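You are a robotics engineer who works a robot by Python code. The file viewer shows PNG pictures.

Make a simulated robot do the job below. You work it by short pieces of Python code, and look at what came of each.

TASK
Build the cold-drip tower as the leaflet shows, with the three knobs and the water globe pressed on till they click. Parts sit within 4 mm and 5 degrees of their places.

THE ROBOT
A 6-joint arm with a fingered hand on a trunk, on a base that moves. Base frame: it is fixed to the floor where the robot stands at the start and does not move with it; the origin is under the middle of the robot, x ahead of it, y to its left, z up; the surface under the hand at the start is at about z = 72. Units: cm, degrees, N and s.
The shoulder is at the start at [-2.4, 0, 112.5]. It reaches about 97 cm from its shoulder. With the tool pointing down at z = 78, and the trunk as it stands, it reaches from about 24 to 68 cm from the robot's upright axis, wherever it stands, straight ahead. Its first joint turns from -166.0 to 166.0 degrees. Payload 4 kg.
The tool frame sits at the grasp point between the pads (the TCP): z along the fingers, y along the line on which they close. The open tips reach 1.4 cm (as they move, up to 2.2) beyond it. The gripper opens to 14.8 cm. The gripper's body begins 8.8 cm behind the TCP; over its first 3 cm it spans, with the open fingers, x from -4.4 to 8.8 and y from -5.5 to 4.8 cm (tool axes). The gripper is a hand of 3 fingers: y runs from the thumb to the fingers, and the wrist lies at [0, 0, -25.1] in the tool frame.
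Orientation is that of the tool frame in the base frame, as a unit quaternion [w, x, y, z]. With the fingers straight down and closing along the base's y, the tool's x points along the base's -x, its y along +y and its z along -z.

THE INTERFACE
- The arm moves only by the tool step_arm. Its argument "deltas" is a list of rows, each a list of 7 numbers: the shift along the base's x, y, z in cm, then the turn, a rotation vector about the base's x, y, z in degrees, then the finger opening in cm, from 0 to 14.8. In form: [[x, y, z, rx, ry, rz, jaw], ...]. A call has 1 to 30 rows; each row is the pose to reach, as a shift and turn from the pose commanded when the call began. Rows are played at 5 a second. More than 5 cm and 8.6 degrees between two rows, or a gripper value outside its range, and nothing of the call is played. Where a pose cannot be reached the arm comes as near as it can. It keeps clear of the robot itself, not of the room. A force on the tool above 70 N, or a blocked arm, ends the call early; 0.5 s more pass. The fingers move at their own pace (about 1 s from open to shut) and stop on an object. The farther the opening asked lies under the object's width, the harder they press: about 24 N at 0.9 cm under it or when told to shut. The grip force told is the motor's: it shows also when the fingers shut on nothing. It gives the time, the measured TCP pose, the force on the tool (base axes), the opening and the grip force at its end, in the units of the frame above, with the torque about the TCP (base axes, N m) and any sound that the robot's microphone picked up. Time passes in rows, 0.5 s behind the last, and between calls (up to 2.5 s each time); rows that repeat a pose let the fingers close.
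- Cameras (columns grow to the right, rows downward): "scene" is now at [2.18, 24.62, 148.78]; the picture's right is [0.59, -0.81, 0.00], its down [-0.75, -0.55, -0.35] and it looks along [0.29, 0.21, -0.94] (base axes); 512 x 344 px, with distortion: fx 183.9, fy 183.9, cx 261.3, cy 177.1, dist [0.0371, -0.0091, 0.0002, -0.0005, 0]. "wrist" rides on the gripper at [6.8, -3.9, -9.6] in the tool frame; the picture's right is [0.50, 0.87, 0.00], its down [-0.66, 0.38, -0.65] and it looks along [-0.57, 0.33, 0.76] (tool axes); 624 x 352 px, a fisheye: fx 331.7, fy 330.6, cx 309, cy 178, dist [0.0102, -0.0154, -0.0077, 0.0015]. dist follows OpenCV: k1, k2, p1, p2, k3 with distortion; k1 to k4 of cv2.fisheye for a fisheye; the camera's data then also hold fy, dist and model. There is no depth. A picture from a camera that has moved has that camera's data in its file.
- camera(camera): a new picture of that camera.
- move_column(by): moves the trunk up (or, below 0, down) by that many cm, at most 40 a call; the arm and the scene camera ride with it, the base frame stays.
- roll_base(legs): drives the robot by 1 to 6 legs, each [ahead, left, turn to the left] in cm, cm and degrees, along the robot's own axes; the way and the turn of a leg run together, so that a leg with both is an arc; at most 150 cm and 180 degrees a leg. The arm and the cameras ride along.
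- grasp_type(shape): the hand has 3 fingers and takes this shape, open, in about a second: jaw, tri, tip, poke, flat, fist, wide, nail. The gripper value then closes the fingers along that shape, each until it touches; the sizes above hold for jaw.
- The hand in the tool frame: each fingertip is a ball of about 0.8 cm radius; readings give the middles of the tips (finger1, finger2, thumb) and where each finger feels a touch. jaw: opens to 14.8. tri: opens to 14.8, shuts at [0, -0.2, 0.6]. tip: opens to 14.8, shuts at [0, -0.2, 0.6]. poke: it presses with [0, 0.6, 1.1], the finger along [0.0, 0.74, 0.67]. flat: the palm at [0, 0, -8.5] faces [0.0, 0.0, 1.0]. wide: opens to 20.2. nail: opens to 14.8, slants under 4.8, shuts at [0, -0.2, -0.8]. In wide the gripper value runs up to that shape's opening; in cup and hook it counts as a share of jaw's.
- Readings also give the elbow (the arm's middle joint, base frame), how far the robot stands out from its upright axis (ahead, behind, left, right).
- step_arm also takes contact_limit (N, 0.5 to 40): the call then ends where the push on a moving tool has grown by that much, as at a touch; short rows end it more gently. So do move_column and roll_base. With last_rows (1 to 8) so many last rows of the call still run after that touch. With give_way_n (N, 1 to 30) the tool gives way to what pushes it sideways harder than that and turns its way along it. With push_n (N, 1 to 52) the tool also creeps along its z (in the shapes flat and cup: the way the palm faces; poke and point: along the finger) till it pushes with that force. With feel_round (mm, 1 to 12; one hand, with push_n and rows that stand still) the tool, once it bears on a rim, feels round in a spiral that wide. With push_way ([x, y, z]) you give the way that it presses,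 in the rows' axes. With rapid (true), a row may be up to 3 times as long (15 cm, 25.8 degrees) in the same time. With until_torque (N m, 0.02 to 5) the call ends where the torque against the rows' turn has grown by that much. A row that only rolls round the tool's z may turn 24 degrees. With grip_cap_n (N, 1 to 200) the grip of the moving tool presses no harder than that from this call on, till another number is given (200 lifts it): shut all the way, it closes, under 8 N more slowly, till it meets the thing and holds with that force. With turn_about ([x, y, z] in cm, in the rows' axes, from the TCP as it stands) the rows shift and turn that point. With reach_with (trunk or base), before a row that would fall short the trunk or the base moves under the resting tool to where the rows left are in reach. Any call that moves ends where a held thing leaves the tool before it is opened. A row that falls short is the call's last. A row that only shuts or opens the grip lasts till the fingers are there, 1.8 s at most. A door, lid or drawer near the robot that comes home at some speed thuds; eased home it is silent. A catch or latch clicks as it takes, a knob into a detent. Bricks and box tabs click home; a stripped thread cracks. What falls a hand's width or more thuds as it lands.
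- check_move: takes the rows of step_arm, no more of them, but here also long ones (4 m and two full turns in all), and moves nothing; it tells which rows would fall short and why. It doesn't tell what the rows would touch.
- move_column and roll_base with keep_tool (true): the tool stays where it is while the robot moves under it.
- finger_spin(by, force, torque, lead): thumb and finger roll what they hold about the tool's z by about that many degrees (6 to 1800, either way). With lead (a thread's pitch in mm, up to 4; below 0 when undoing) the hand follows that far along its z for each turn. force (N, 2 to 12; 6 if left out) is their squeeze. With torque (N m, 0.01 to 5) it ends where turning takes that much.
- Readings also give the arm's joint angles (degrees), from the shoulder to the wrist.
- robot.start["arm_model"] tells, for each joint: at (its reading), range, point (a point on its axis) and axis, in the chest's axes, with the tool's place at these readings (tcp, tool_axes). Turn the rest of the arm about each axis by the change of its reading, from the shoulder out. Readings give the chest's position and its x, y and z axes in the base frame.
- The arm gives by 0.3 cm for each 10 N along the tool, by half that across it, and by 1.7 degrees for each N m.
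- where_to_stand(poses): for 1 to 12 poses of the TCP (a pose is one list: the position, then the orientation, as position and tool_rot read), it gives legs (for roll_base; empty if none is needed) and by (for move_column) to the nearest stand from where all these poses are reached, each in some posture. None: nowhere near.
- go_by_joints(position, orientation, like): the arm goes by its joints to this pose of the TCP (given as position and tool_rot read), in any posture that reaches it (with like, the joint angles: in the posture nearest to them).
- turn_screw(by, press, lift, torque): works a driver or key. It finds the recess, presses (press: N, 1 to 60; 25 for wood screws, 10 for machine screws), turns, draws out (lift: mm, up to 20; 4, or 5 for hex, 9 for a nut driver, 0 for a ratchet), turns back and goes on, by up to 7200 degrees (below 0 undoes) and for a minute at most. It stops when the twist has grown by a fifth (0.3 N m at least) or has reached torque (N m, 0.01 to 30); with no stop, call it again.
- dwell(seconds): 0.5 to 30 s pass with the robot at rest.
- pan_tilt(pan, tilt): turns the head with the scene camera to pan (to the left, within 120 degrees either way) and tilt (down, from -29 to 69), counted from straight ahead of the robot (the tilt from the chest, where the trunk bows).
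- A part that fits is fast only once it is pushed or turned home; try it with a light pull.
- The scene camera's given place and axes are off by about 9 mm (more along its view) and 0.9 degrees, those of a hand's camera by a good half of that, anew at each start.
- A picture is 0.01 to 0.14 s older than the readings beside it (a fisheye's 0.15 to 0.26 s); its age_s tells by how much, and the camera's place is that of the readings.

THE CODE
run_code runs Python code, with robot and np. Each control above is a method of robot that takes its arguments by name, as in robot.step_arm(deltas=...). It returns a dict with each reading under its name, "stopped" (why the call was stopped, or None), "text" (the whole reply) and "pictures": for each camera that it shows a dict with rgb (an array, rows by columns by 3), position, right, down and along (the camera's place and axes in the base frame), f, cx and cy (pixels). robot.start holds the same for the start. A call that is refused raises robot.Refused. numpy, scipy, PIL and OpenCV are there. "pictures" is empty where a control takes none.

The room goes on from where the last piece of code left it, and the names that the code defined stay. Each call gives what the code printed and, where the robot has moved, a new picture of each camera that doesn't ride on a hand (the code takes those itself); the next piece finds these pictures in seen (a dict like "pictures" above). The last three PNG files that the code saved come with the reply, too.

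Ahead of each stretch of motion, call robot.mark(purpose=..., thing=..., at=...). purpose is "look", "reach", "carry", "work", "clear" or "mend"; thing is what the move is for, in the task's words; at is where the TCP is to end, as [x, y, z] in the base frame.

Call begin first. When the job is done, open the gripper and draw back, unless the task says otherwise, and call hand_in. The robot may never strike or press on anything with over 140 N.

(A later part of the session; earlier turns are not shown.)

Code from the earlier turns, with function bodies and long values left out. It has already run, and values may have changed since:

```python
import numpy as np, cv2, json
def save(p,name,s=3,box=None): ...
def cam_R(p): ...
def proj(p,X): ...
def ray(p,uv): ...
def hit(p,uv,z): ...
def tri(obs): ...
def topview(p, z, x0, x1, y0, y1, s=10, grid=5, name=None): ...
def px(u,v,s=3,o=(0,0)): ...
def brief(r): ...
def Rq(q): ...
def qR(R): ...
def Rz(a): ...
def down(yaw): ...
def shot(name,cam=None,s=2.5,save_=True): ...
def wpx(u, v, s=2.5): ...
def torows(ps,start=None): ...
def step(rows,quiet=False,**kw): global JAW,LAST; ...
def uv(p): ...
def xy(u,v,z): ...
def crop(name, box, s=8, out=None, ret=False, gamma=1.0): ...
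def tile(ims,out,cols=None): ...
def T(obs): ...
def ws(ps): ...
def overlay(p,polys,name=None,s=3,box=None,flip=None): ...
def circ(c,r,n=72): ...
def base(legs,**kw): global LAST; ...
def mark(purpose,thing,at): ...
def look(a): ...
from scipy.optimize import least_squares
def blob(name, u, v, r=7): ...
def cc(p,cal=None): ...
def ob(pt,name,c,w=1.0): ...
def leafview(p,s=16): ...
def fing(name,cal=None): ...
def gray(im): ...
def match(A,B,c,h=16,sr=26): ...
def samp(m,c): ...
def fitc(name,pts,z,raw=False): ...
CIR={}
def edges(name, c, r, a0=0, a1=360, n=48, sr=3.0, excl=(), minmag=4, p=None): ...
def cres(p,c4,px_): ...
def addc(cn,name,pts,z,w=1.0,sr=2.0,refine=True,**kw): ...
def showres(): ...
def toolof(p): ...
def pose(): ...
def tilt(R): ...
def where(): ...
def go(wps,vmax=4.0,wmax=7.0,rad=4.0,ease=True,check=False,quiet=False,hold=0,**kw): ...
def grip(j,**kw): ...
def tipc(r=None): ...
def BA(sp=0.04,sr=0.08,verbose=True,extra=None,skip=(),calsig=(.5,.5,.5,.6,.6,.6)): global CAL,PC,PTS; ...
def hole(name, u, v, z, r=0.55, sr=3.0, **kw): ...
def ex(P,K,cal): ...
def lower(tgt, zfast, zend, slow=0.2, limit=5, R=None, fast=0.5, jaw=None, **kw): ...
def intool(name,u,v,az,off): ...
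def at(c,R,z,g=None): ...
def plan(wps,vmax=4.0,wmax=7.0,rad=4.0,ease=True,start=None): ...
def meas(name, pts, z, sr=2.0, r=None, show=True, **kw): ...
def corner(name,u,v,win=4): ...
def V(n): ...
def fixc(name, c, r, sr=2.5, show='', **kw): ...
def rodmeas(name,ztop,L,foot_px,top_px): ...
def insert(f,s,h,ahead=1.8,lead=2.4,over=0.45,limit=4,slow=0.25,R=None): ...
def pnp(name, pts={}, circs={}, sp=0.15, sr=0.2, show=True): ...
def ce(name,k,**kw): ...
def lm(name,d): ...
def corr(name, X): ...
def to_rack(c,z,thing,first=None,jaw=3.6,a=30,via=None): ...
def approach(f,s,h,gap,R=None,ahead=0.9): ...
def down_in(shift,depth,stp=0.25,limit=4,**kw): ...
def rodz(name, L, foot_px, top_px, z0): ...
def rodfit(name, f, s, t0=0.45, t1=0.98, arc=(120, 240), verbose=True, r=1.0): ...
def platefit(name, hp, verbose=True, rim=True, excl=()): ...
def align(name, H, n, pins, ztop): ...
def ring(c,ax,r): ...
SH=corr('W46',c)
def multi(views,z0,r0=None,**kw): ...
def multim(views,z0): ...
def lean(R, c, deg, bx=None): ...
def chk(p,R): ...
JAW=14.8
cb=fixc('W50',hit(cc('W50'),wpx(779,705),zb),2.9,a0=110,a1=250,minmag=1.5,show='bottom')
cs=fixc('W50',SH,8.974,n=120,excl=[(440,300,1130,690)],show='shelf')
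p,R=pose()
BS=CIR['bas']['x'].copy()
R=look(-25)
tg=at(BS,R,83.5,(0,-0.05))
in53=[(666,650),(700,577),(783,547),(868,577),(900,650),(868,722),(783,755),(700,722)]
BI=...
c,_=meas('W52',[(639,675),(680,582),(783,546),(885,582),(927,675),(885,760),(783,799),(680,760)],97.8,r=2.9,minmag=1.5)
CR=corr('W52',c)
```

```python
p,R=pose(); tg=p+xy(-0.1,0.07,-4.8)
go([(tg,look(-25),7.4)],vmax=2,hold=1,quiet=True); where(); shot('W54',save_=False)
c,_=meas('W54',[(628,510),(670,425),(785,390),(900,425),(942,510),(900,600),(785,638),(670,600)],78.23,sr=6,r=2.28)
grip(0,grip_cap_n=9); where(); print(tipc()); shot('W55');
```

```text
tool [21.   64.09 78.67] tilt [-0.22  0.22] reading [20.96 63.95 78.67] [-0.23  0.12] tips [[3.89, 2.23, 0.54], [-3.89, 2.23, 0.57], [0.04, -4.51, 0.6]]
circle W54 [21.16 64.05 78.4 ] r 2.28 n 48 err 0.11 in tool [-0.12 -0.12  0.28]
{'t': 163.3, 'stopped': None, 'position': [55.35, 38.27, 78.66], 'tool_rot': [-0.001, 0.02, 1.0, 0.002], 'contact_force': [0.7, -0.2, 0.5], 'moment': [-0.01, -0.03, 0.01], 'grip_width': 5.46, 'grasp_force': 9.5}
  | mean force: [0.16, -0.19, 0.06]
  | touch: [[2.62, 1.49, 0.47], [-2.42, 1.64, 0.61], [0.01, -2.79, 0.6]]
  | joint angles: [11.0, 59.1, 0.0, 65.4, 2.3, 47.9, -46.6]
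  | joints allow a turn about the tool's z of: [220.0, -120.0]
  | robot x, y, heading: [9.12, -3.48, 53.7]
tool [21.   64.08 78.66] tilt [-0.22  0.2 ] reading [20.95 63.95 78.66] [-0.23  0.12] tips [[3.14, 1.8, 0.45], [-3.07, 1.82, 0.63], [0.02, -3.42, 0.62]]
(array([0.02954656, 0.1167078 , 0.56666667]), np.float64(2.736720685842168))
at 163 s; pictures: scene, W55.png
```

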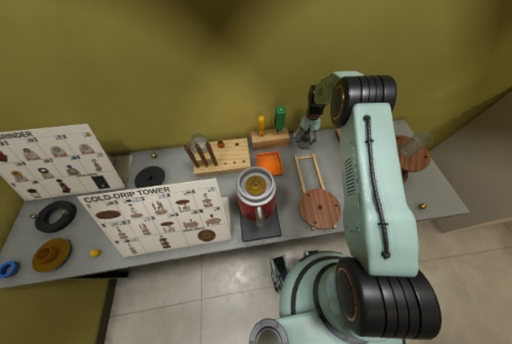

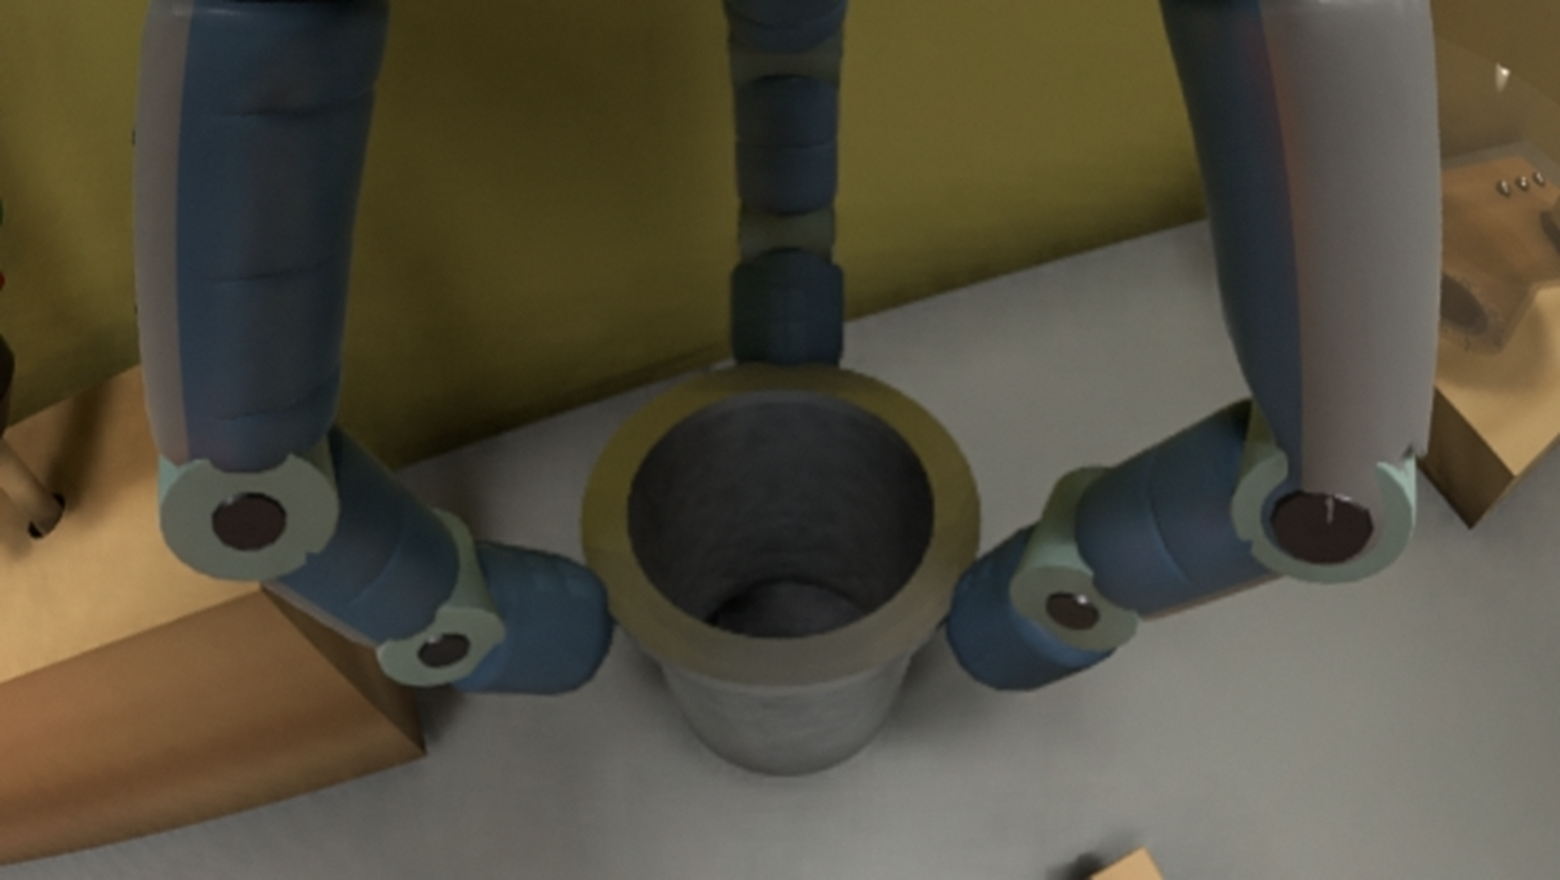

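```python
in55=[(627,512),(668,426),(782,389),(895,426),(935,512),(895,600),(782,638),(668,600)]
c,_=meas('W55',in55,78.3,r=2.28); P,R=toolof('W55'); gB=R.inv().apply(c-P)
Rn=look(-25); tg=at(CR,Rn,105.7,gB)
mark('carry','basket',at(CR,Rn,98.5,gB))
go([(P+[0,0,8],R),(xy(27,57,100),Rn),(xy(47,46,108),Rn),(tg+[0,0,1.5],Rn),(tg,Rn)],vmax=3.8,rad=5,hold=1); where(); print(tipc()); shot('W56');
```

```text
circle W55 [20.91 64.17 78.29] r 2.28 n 48 err 0.12 in tool [0.03 0.12 0.37]
{'t': 167.7, 'stopped': None, 'position': [70.1, -0.04, 105.61], 'tool_rot': [0.0, 0.02, 1.0, -0.001], 'contact_force': [0.1, 0.2, -0.6], 'moment': [0.02, 0.02, 0.02], 'grip_width': 5.42, 'grasp_force': 8.7}
  | touch: [[2.53, 1.47, 0.47], [-2.47, 1.5, 0.61], [-0.09, -2.81, 0.64]]
  | joint angles: [50.7, 37.7, 0.0, 65.0, 6.0, 72.4, -86.5]
  | joints allow a turn about the tool's z of: [250.0, -80.0]
  | robot x, y, heading: [9.13, -3.48, 53.7]
tool [ 55.87  42.67 105.61] tilt [ 0.2  -0.13] reading [ 55.86  42.35 105.61] [ 0.07 -0.09] tips [[2.98, 1.81, 0.45], [-2.94, 1.69, 0.59], [0.02, -3.42, 0.62]]
(array([0.05521558, 0.01269826, 0.55333333]), np.float64(2.632878890291728))
at 168 s; pictures: scene, W56.png
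```

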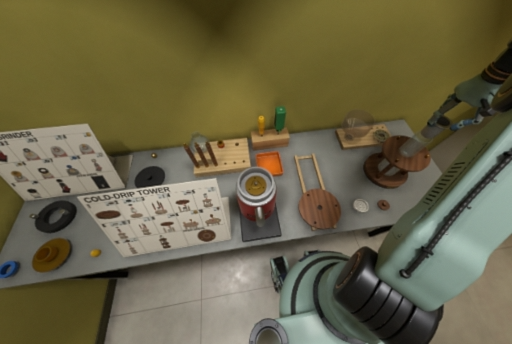

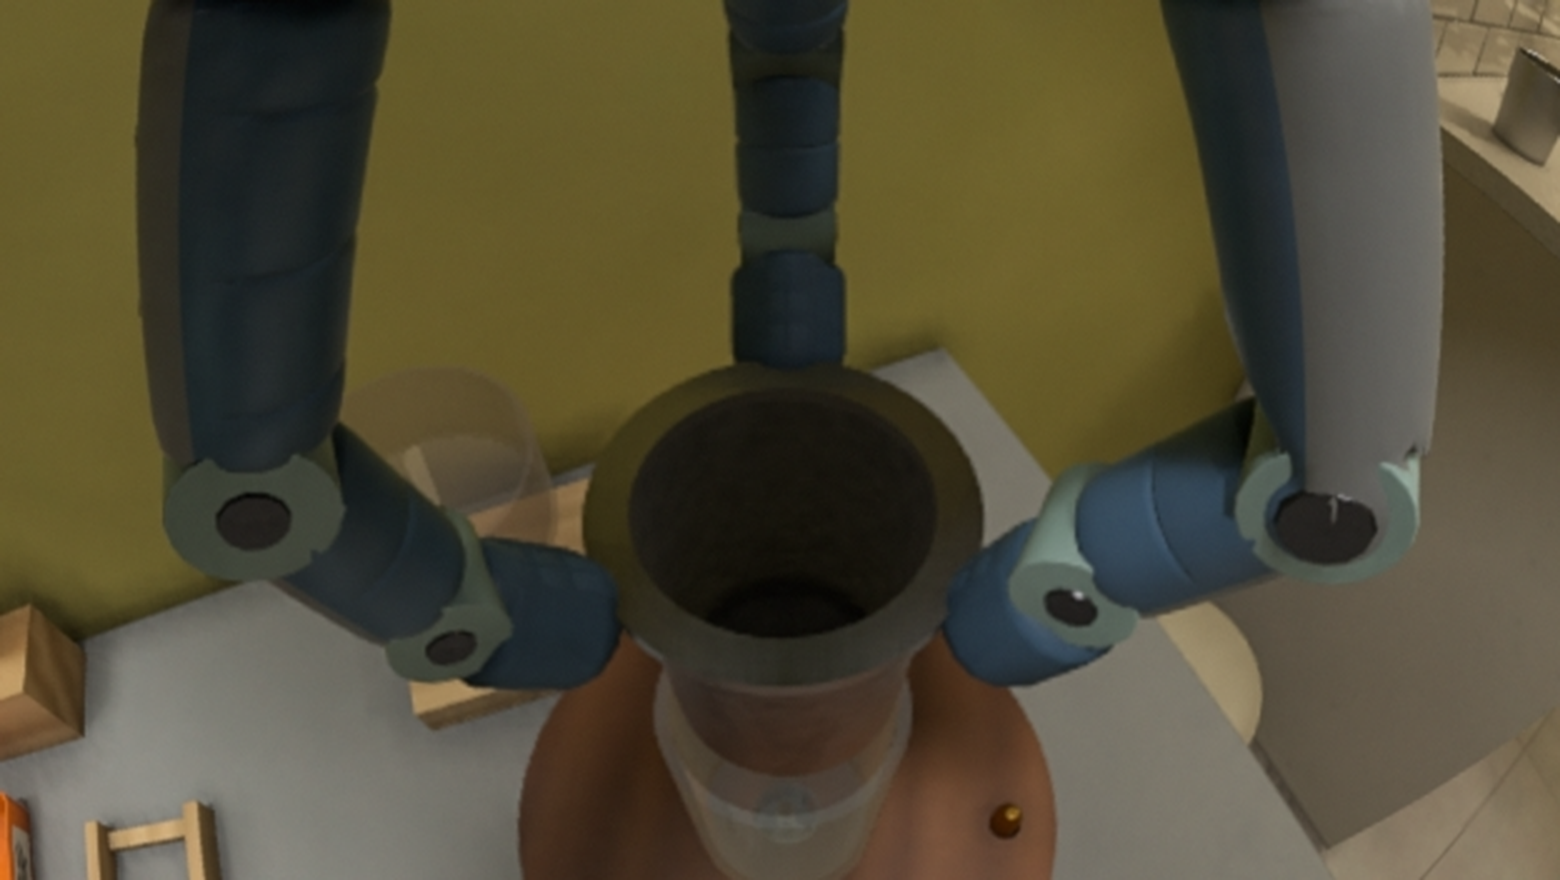

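```python
ct,_=meas('W56',in55,105.25,r=2.28,minmag=1.5)
P55,_=toolof('W55'); b55=fixc('W55',hit(cc('W55'),wpx(788,670),78.29-6.15),2.43,a0=120,a1=240,minmag=1.2,show='bottom55')
cb=fixc('W56',hit(cc('W56'),wpx(788,670),ct[2]-6.15),2.43,a0=120,a1=240,minmag=1.0,show='bottom')
cr=fixc('W56',CR,2.9,a0=65,a1=295,minmag=1.2,show='rim')
cs=fixc('W56',SH,8.974,n=120,excl=[(440,300,1130,690)],show='shelf')
overlay(cc('W56'),[(circ(cb,2.43),(255,0,0)),(circ(cr,2.9),(0,255,0)),(circ(cr,2.6),(0,255,255))],'a.png',10,(630,630,940,860));
```

```text
circle W56 [ 55.8   42.72 105.29] r 2.28 n 48 err 0.16 in tool [0.02 0.08 0.32]
bottom55 W55 [20.98 64.3  72.14] n 47 err 0.14 in tool [-0.11  0.16  6.52]
bottom W56 [55.92 42.84 99.14] n 48 err 0.23 in tool [-0.13  0.13  6.47]
rim W56 [55.7  42.6  97.78] n 47 err 0.38 in tool [0.19 0.08 7.82]
shelf W56 [55.67 42.36 88.27] n 29 err 0.5 in tool [ 0.37 -0.07 17.33]
at 168 s; pictures: a.png
```

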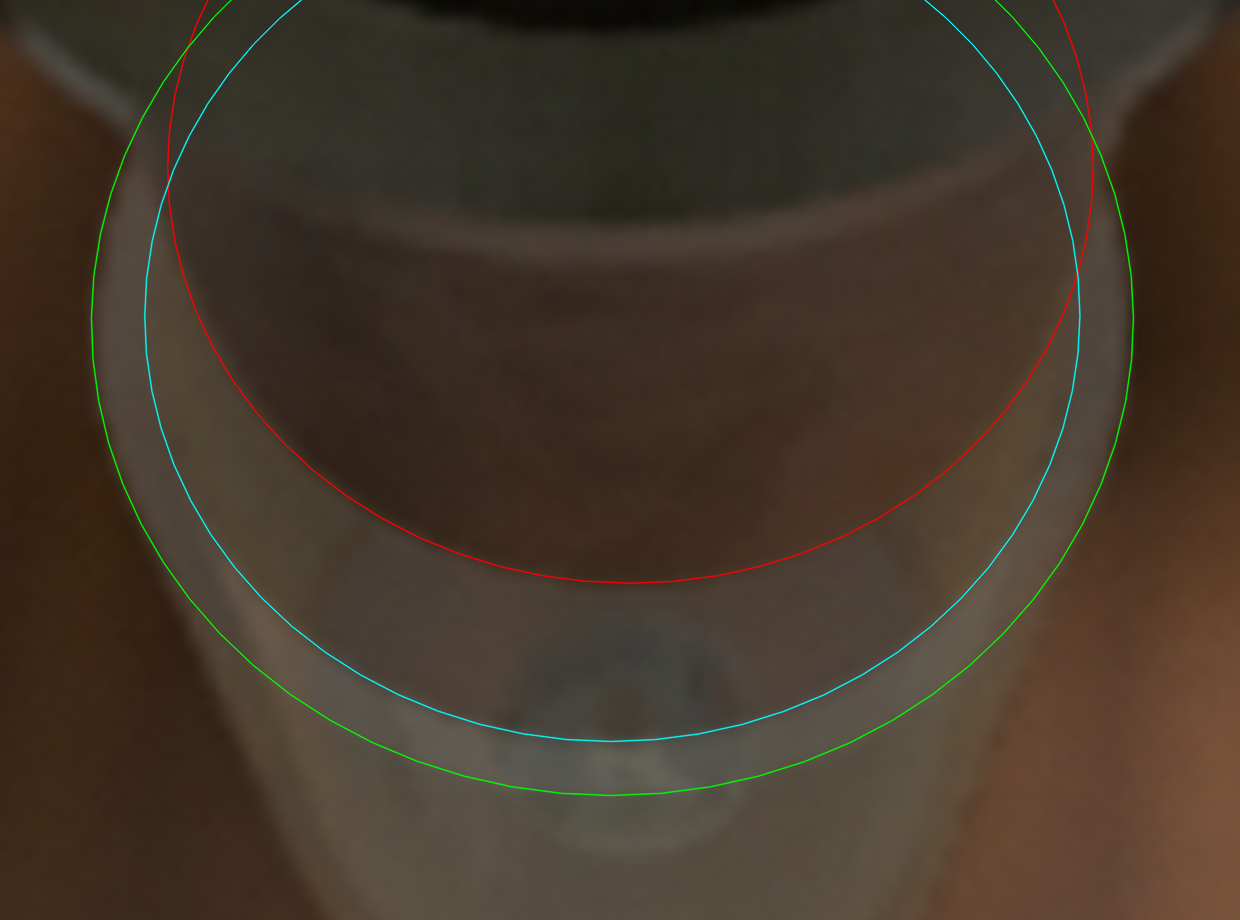

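```python
def sink(shift,prof,limit=3.5,k=2,rot=None,**kw):
    # prof: [(depth,step),...]
    zs=[];z=0
    for d,s in prof:
        n=max(1,int(np.ceil((d-z)/s-1e-6))); zs+=list(np.linspace(z,d,n+1)[1:]); z=d
    rot=np.zeros(3) if rot is None else np.array(rot)
    rows=[[shift[0]*min(1,(i+1)/k),shift[1]*min(1,(i+1)/k),-z,*(rot*min(1,(i+1)/k)),JAW] for i,z in enumerate(zs)]
    p0,_=pose(); r=step(rows,contact_limit=limit,quiet=True,**kw); p1,_=where()
    print('sank',round(p0[2]-p1[2],2),(r['stopped'] or 'ran out')[:20],'of',len(rows),r['contact_force'],r['grip_width'],r['grasp_force'],[l for l in r['text'].split('\n') if any(w in l for w in('sound','click','thud','heard','microphone'))]); return r
sink(xy(-0.19,-0.22,0),[(0.9,0.3),(2.1,0.24),(6.3,0.5),(7.7,0.2)],limit=3); shot('W57');
```

```text
tool [55.58 42.21 98.12] tilt [ 0.12 -0.08] reading [55.63 42.09 98.02] [ 0.07 -0.09] tips [[2.81, 1.59, 0.52], [-2.75, 1.61, 0.48], [-0.02, -3.16, 0.5]]
sank 7.49 stopped in row 24: t of 24 [0.3, 0.1, 0.9] 5.21 8.9 []
at 173 s; pictures: scene, W57.png
```

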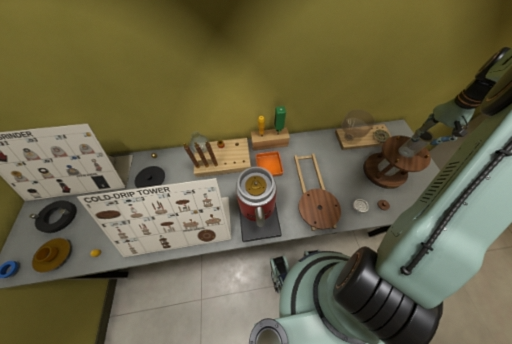

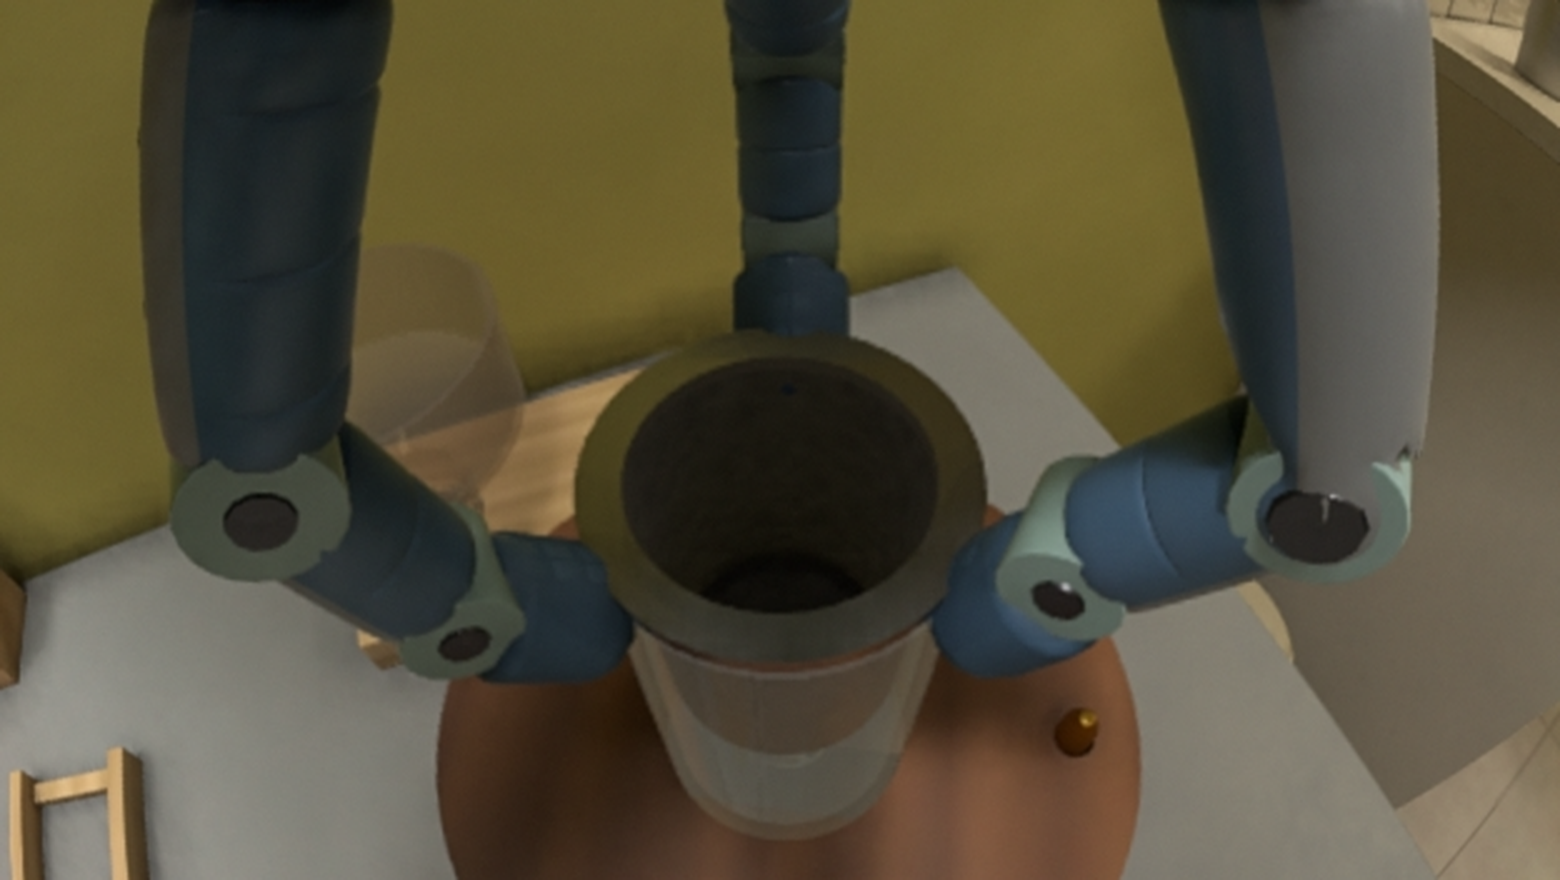

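```python
p,R=pose()
mark('clear','basket',p+[0,0,6])
grip(7.8,quiet=True)
go([(p+[0,0,6],look(-25),7.8)],hold=1,quiet=True); shot('W58')
SV=multim({'W7':[(908,860),(930,805),(985,784),(1045,805),(1068,860)],'W8':[(1092,715),(1110,790),(1185,828),(1255,805),(1282,745)],'W9':[(1222,520),(1255,462),(1300,447),(1456,610),(1430,680),(1380,695),(1330,685)],'W10':[(1473,590),(1450,650),(1390,677),(1340,667),(1300,638)]},73.8)
R=look(-40); tg=at(SV,R,80,(0,0))
mark('reach','sieve dish',at(SV,R,74,(0,0)))
go([(xy(42,31,103),look(-30),8),(tg+xy(0.5,0.3,8),R,8),(tg,R,8)],vmax=4.3,rad=6,hold=1); where(); shot('W59');
```

```text
[37.06 26.92 73.37] r 3.06 err 2.02
{'t': 179.2, 'stopped': None, 'position': [45.97, -1.05, 80.05], 'tool_rot': [0.001, 0.146, 0.989, 0.003], 'contact_force': [0.1, -0.4, -0.8], 'moment': [0.01, 0.0, -0.01], 'grip_width': 7.99, 'grasp_force': 0.0}
  | joint angles: [46.8, 36.0, 0.0, 127.7, 28.6, 12.3, -94.1]
  | joints allow a turn about the tool's z of: [270.0, -80.0]
  | robot x, y, heading: [9.12, -3.48, 53.7]
tool [37.15 26.89 80.09] tilt [-0.08  0.36] reading [37.25 26.96 80.05] [-0.07  0.36] tips [[4.12, 2.44, 0.56], [-4.2, 2.4, 0.55], [0.05, -4.76, 0.5]]
at 179 s; pictures: scene, W58.png, W59.png
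```

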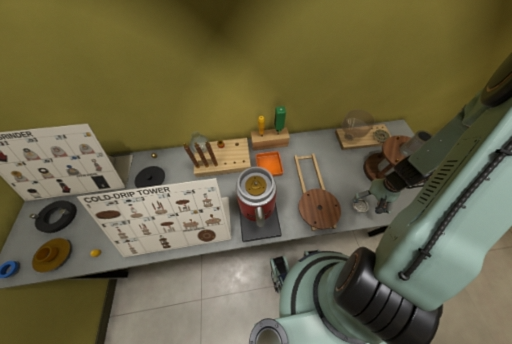

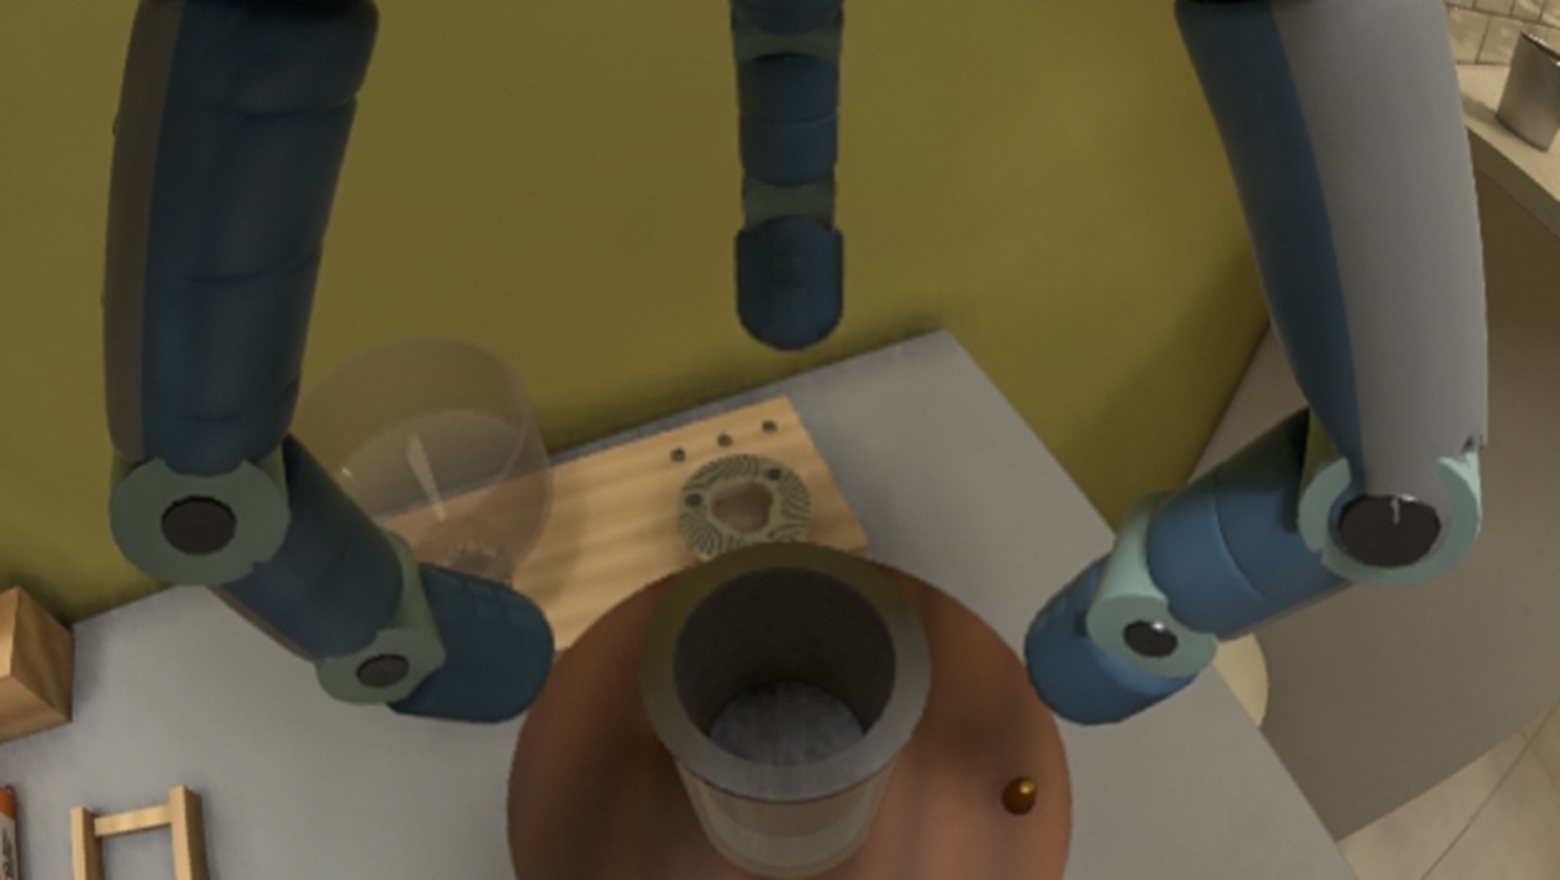

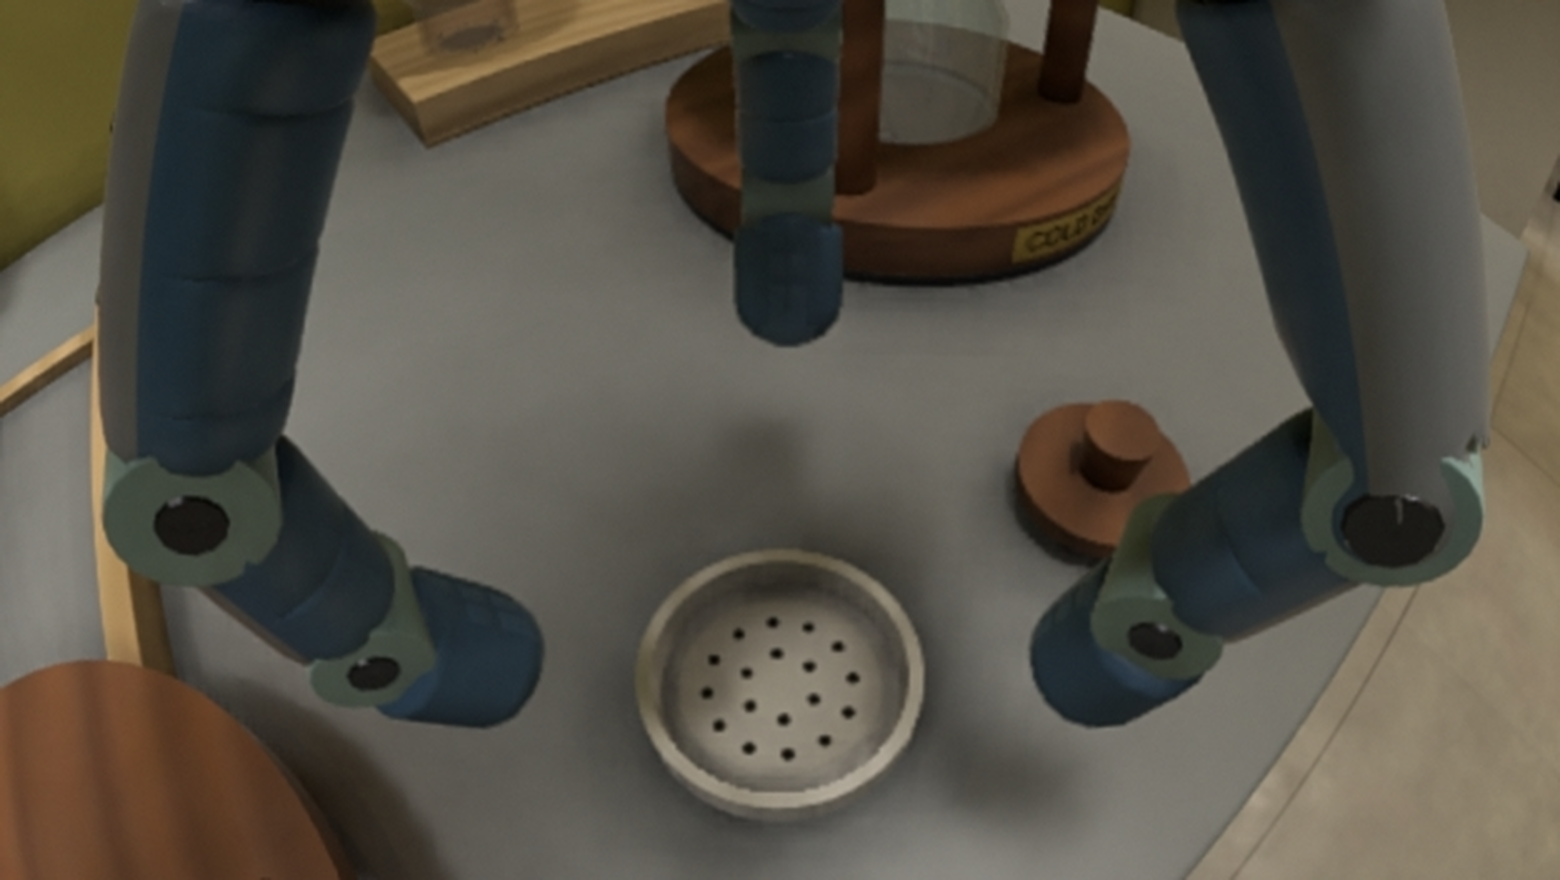

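```python
p59=pnp('W59',lm('W59',{'hb1':(413,106),'hb2':(428,148)}),{'b':ce('W59','base',n=120,excl=[(725,0,1100,200),(725,0,845,350)])},sp=0.08,sr=0.12)
sv59=[(636,680),(680,588),(780,548),(882,588),(925,680),(882,768),(780,808),(680,768)]
E={'W59':edges('W59',*fitc('W59',sv59,73.9),sr=2),'W10':np.array([wpx(*q) for q in [(1473,590),(1452,648),(1390,678),(1340,668),(1300,640),(1466,562)]]),'W8':np.array([wpx(*q) for q in [(1092,715),(1112,788),(1185,828),(1255,803),(1282,745)]])}
s=least_squares(lambda x:np.concatenate([cres(V(n),x,e)*(0.4 if n=='W59' else 1) for n,e in E.items()]),SV,loss='soft_l1',f_scale=0.5); SV=s.x; print(uv(SV[:3]),SV[3],np.round(s.fun[-11:],1))
tile([overlay(V(n),[(circ(SV[:3],SV[3]),(255,0,0)),(circ(SV[:3]-[0,0,1.2],SV[3]),(0,255,0))],None,6,b) for n,b in [('W59',(620,530,940,850)),('W10',(1220,480,1540,800))]],'a.png')
p58=pnp('W58',lm('W58',{'hb7':(786,395),'sc3':(770,427),'bu1':(774,474),'tc':(946,328)}),{'s':ce('W58',np.r_[SH,8.974],n=120,excl=[(630,500,930,600),(400,550,560,730),(1020,550,1200,730)])},sp=0.08,sr=0.12)
c,_=meas('W58',[(675,665),(707,597),(785,567),(862,597),(894,665),(862,735),(785,767),(707,735)],98.2,r=2.28,minmag=1.5); BT=corr('W58',c); print(uv(BT))
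```

```text
pnp W59 [-0.   -0.01 -0.    0.02 -0.03 -0.03] rms 0.3 tool [37.14 26.88 80.09]
[36.99 27.09 73.76] 3.0061187002937917 [-1.3  0.6  0.2 -0.8 -0.2 -0.1  0.4 -0.6  0.6  0.4 -1.1]
pnp W58 [ 0.04  0.02  0.03 -0.05 -0.05 -0.03] rms 0.16 tool [ 55.64  42.13 104.14]
circle W58 [55.63 42.22 98.12] r 2.28 n 48 err 0.12 in tool [-0.03  0.14  6.03]
[55.59 42.26 98.1 ]
at 179 s; pictures: a.png
```

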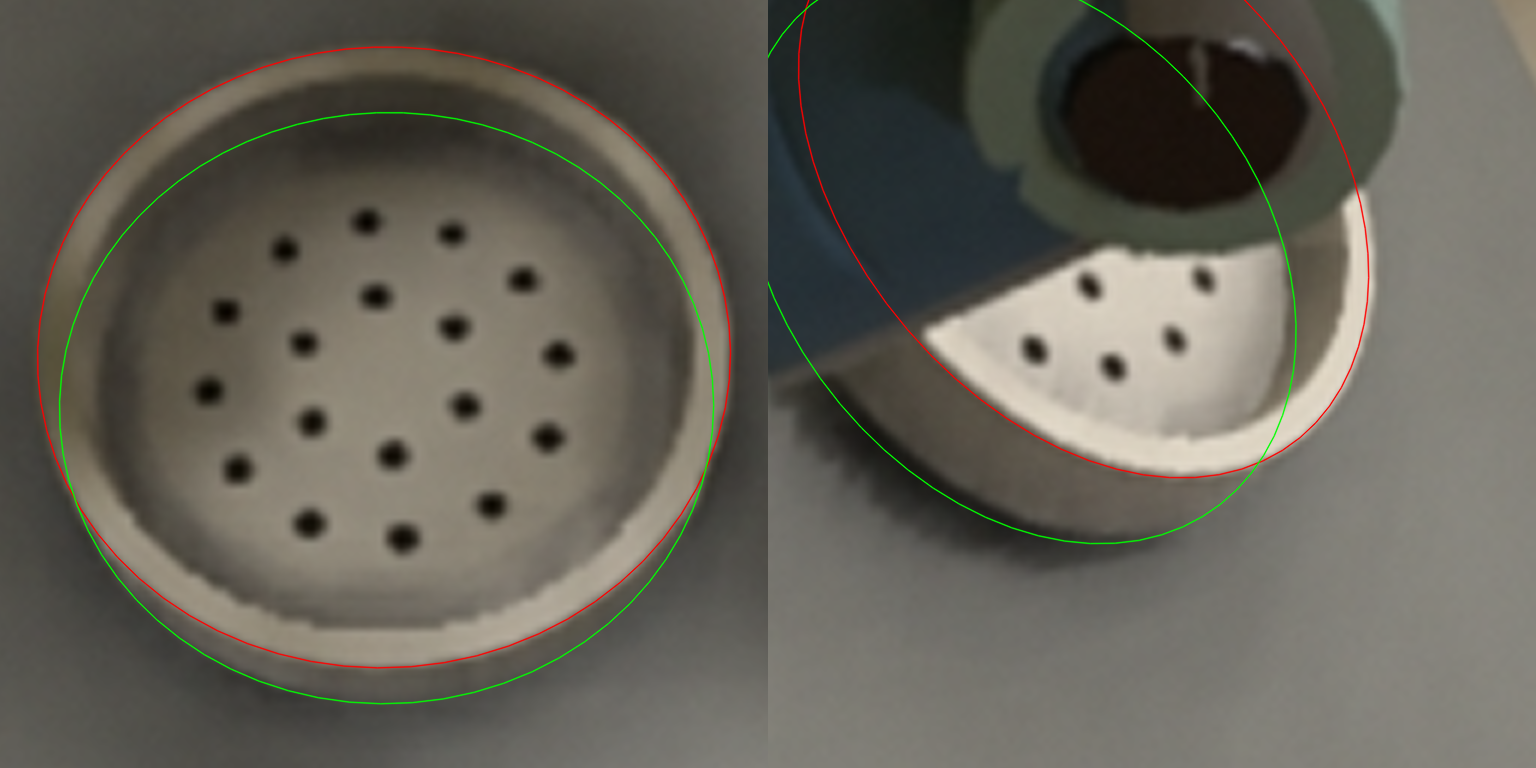

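```python
R=look(-40); tg=at(SV,R,73.9,(0,0.03))
go([(tg,R,7.6)],vmax=1.8,check=True)
go([(tg,R,7.6)],vmax=1.8,hold=1); where(); shot('W60',save_=False)
grip(0,grip_cap_n=10); where(); print(tipc()); shot('W61');
```

```text
every row is in reach
fingertips at the last pose, as now bent (base frame): [[42.5, 2.8, 73.1], [50.5, 0.3, 73.1], [44.3, -5.3, 73.1]]
{'t': 181.5, 'stopped': None, 'position': [45.69, -0.7, 73.74], 'tool_rot': [-0.003, 0.151, 0.988, 0.0], 'contact_force': [-0.1, 0.6, 0.2], 'moment': [0.01, 0.01, 0.01], 'grip_width': 7.51, 'grasp_force': 0.0}
  | joint angles: [45.2, 46.1, 0.0, 124.3, 50.5, 7.1, -114.2]
  | joints allow a turn about the tool's z of: [290.0, -60.0]
  | robot x, y, heading: [9.13, -3.48, 53.7]
tool [36.83 27.16 73.79] tilt [-0.28 -0.22] reading [36.82 27.07 73.74] [-0.3  -0.16] tips [[3.89, 2.25, 0.66], [-4.02, 2.27, 0.53], [0.09, -4.6, 0.62]]
{'t': 182.8, 'stopped': None, 'position': [45.68, -0.7, 73.78], 'tool_rot': [-0.003, 0.153, 0.988, 0.001], 'contact_force': [1.0, -0.7, 0.6], 'moment': [0.0, -0.02, 0.0], 'grip_width': 5.31, 'grasp_force': 9.9}
  | mean force: [0.09, 0.05, 0.15]
  | touch: [[2.61, 1.5, 0.59], [-2.61, 1.6, 0.78], [-0.03, -2.85, 0.65]]
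  | joint angles: [45.2, 46.1, 0.0, 124.3, 50.5, 7.1, -114.3]
  | joints allow a turn about the tool's z of: [290.0, -60.0]
  | robot x, y, heading: [9.12, -3.48, 53.7]
tool [36.82 27.16 73.83] tilt [-0.26 -0.2 ] reading [36.81 27.06 73.78] [-0.36 -0.06] tips [[3.02, 1.77, 0.6], [-2.97, 1.78, 0.56], [0.03, -3.49, 0.65]]
(array([ 0.0220273 , -0.0056486 ,  0.60333333]), np.float64(2.68436052428033))
at 183 s; pictures: scene, W61.png
```

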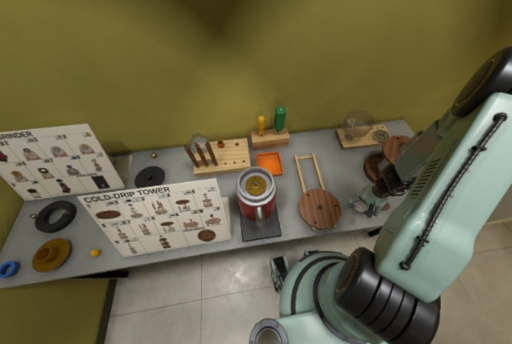

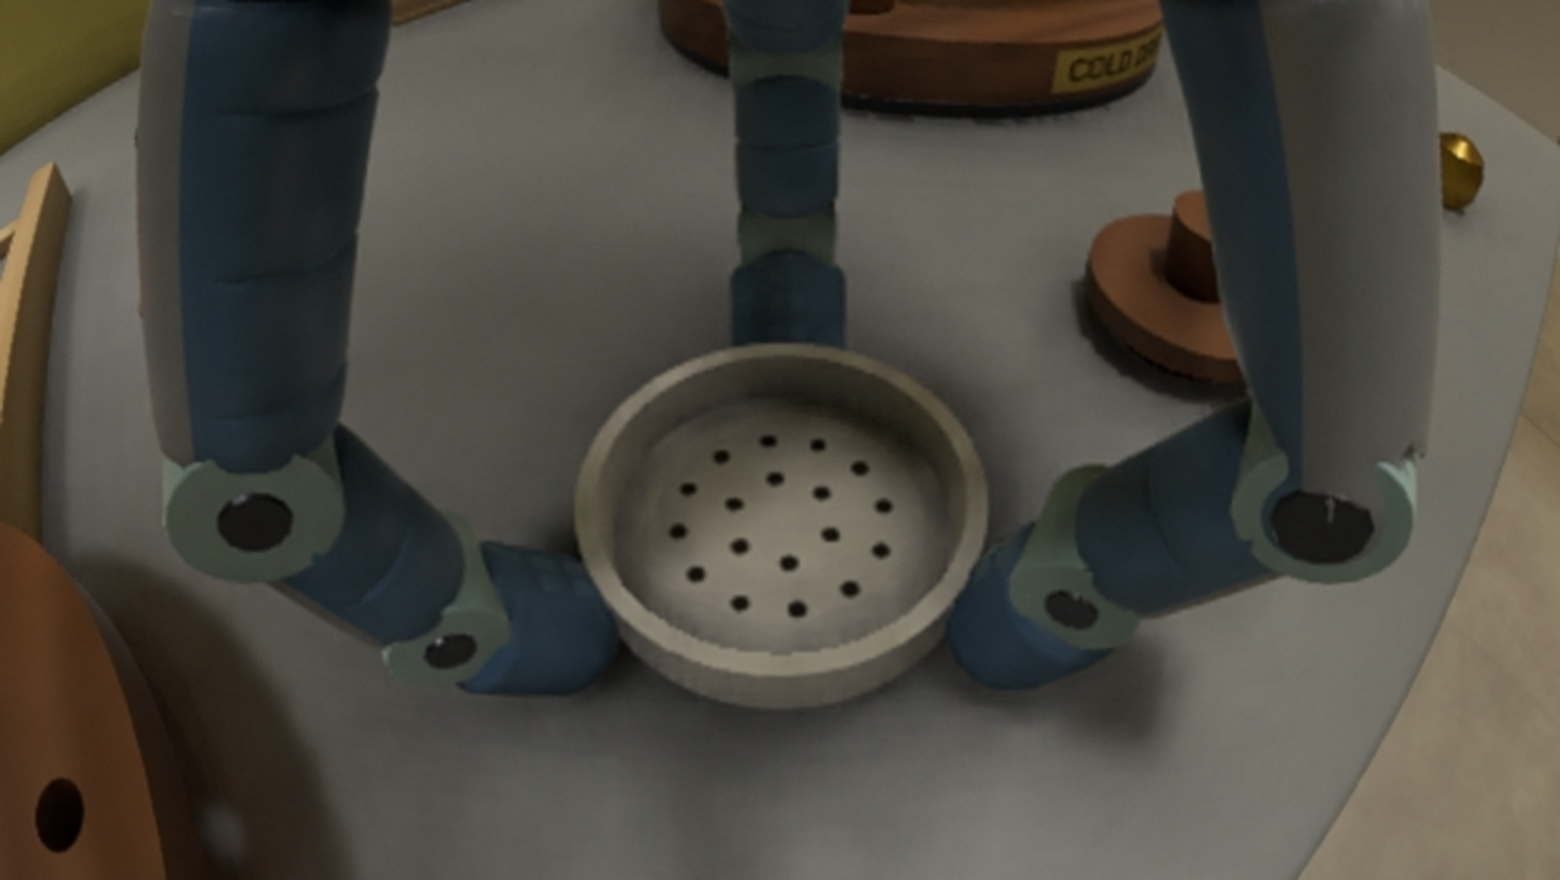

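```python
sv61=[(574,505),(630,395),(782,341),(935,395),(990,505),(935,620),(782,675),(630,620)]
c,_=meas('W61',sv61,73.76,r=3.0); P,R=toolof('W61'); gS=R.inv().apply(c-P)
Rn=look(-30); tg=at(BT,Rn,102.2,gS)
mark('carry','sieve dish',at(BT,Rn,99.3,gS))
go([(P+[0,0,5],R),(xy(39,28.5,92),R),(xy(45,33.5,104),look(-35)),(tg+[0,0,2],Rn),(tg,Rn)],vmax=3.5,rad=5,hold=1); where(); print(tipc()); shot('W62');
```

```text
circle W61 [36.77 27.26 73.82] r 3.0 n 48 err 0.16 in tool [0.01 0.11 0.  ]
{'t': 186.7, 'stopped': None, 'position': [69.86, -0.19, 102.1], 'tool_rot': [0.002, 0.063, 0.998, 0.0], 'contact_force': [0.0, -0.3, 0.0], 'moment': [-0.01, -0.01, 0.01], 'grip_width': 5.26, 'grasp_force': 10.0}
  | touch: [[2.62, 1.5, 0.66], [-2.58, 1.48, 0.66], [-0.01, -2.85, 0.74]]
  | joint angles: [50.5, 38.7, 0.0, 69.1, 6.3, 67.3, -81.9]
  | joints allow a turn about the tool's z of: [250.0, -90.0]
  | robot x, y, heading: [9.12, -3.48, 53.7]
tool [ 55.81  42.31 102.2 ] tilt [0.15 0.08] reading [ 55.76  42.09 102.1 ] [0.19 0.13] tips [[2.99, 1.84, 0.59], [-3.06, 1.75, 0.56], [0.04, -3.28, 0.58]]
(array([-0.01066347,  0.15904438,  0.57666667]), np.float64(2.6394175451737425))
at 187 s; pictures: scene, W62.png
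```

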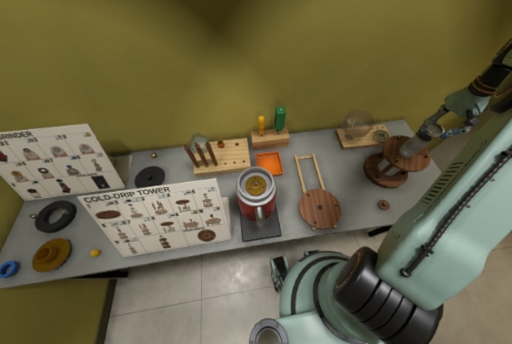

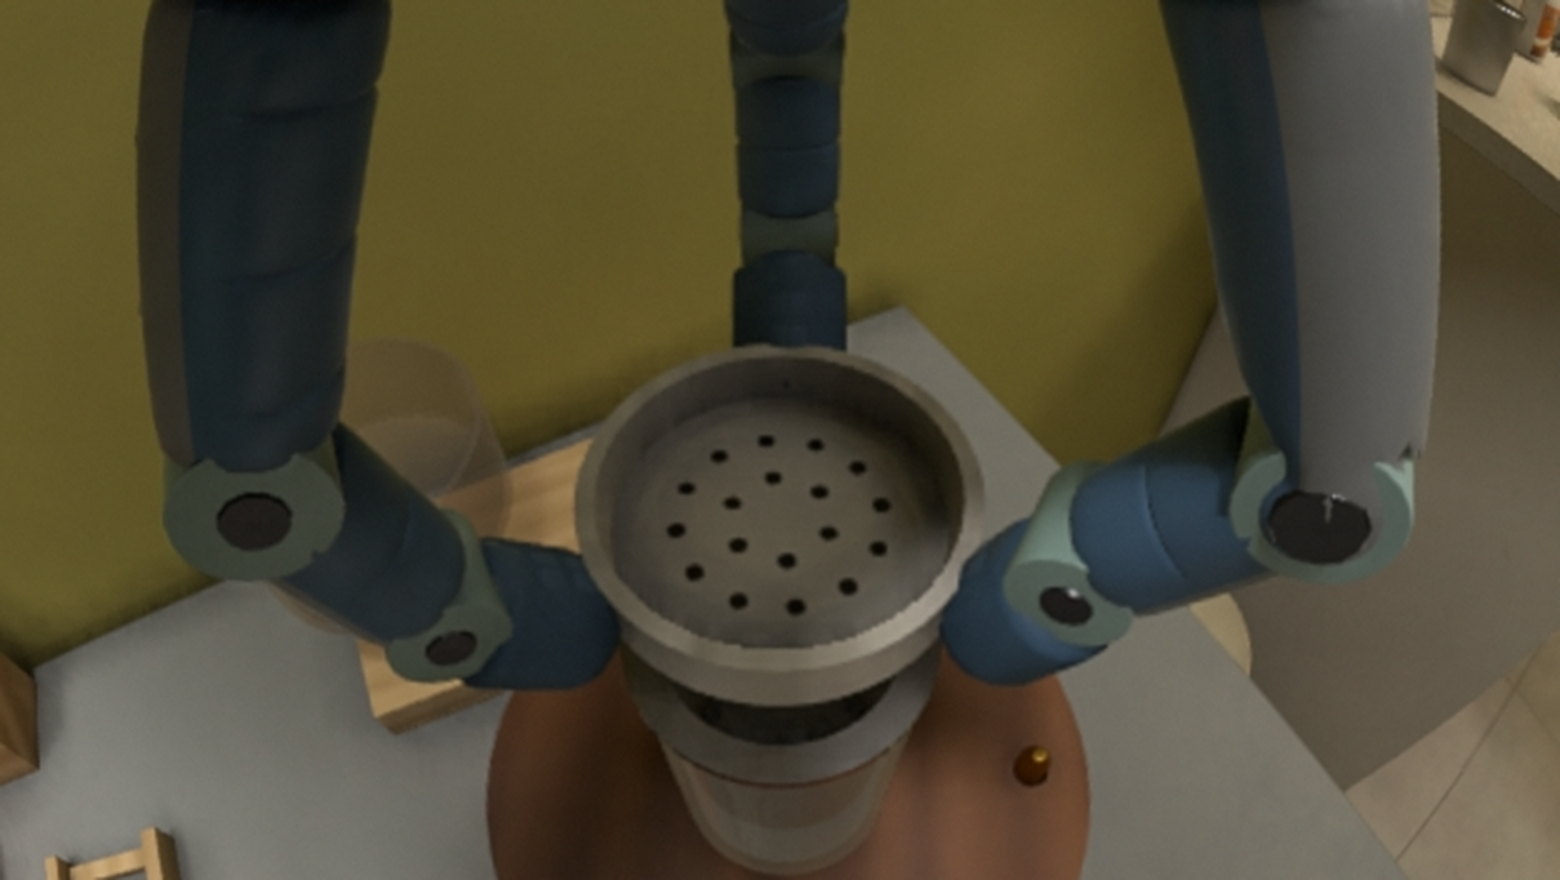

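```python
ct,_=meas('W62',sv61,102.2,r=3.0,minmag=2)
cb=fixc('W62',ct-[0,0,1.15],3.0,a0=130,a1=230,minmag=2,show='wall bottom')
cr=fixc('W62',BT,2.28,a0=125,a1=235,minmag=2,show='mouth')
cr2=fixc('W62',BT,3.0,a0=90,a1=140,minmag=1.5,show='flange l'); cr2=fixc('W62',BT,3.0,a0=220,a1=270,minmag=1.5,show='flange r')
cs=fixc('W62',SH,8.974,n=120,excl=[(440,300,1130,690)],show='shelf')
overlay(cc('W62'),[(circ(cb,3),(255,0,0)),(circ(cr,3.0),(0,255,0)),(circ(cr,2.28),(0,255,255))],'a.png',8,(590,590,980,860));
```

```text
circle W62 [ 55.76  42.48 102.14] r 3.0 n 45 err 0.31 in tool [-0.04  0.17  0.05]
wall bottom W62 [ 55.76  42.48 100.99] n 48 err 0.11 in tool [-0.03  0.18  1.2 ]
mouth W62 [55.61 42.26 98.1 ] n 48 err 0.12 in tool [0.21 0.06 4.09]
flange l W62 [55.61 42.12 98.1 ] n 44 err 0.32 in tool [ 0.28 -0.07  4.09]
flange r W62 [55.52 42.24 98.1 ] n 47 err 0.34 in tool [0.3  0.08 4.09]
shelf W62 [55.83 42.48 88.27] n 25 err 0.51 in tool [-0.07  0.14 13.93]
at 187 s; pictures: a.png
```

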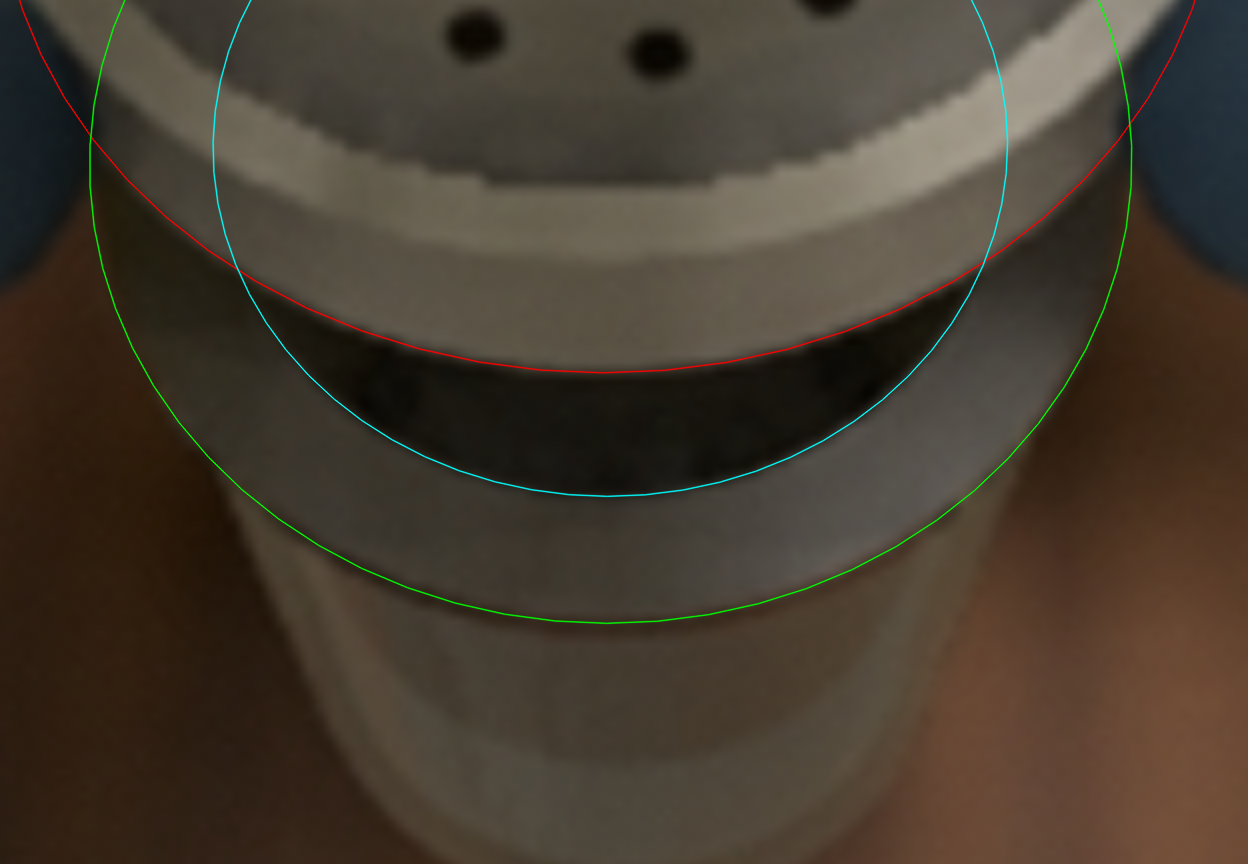

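```python
sink(xy(-0.12,-0.16,0),[(1.9,0.4),(3.4,0.17)],limit=3); shot('W63');
```

```text
tool [55.72 42.11 99.08] tilt [0.19 0.14] reading [55.72 41.96 99.  ] [0.19 0.13] tips [[3.11, 1.88, 0.65], [-2.9, 1.78, 0.61], [0.04, -3.28, 0.58]]
sank 3.12 stopped in row 14: t of 14 [-0.4, 1.1, 0.8] 5.29 9.8 []
at 190 s; pictures: scene, W63.png
```

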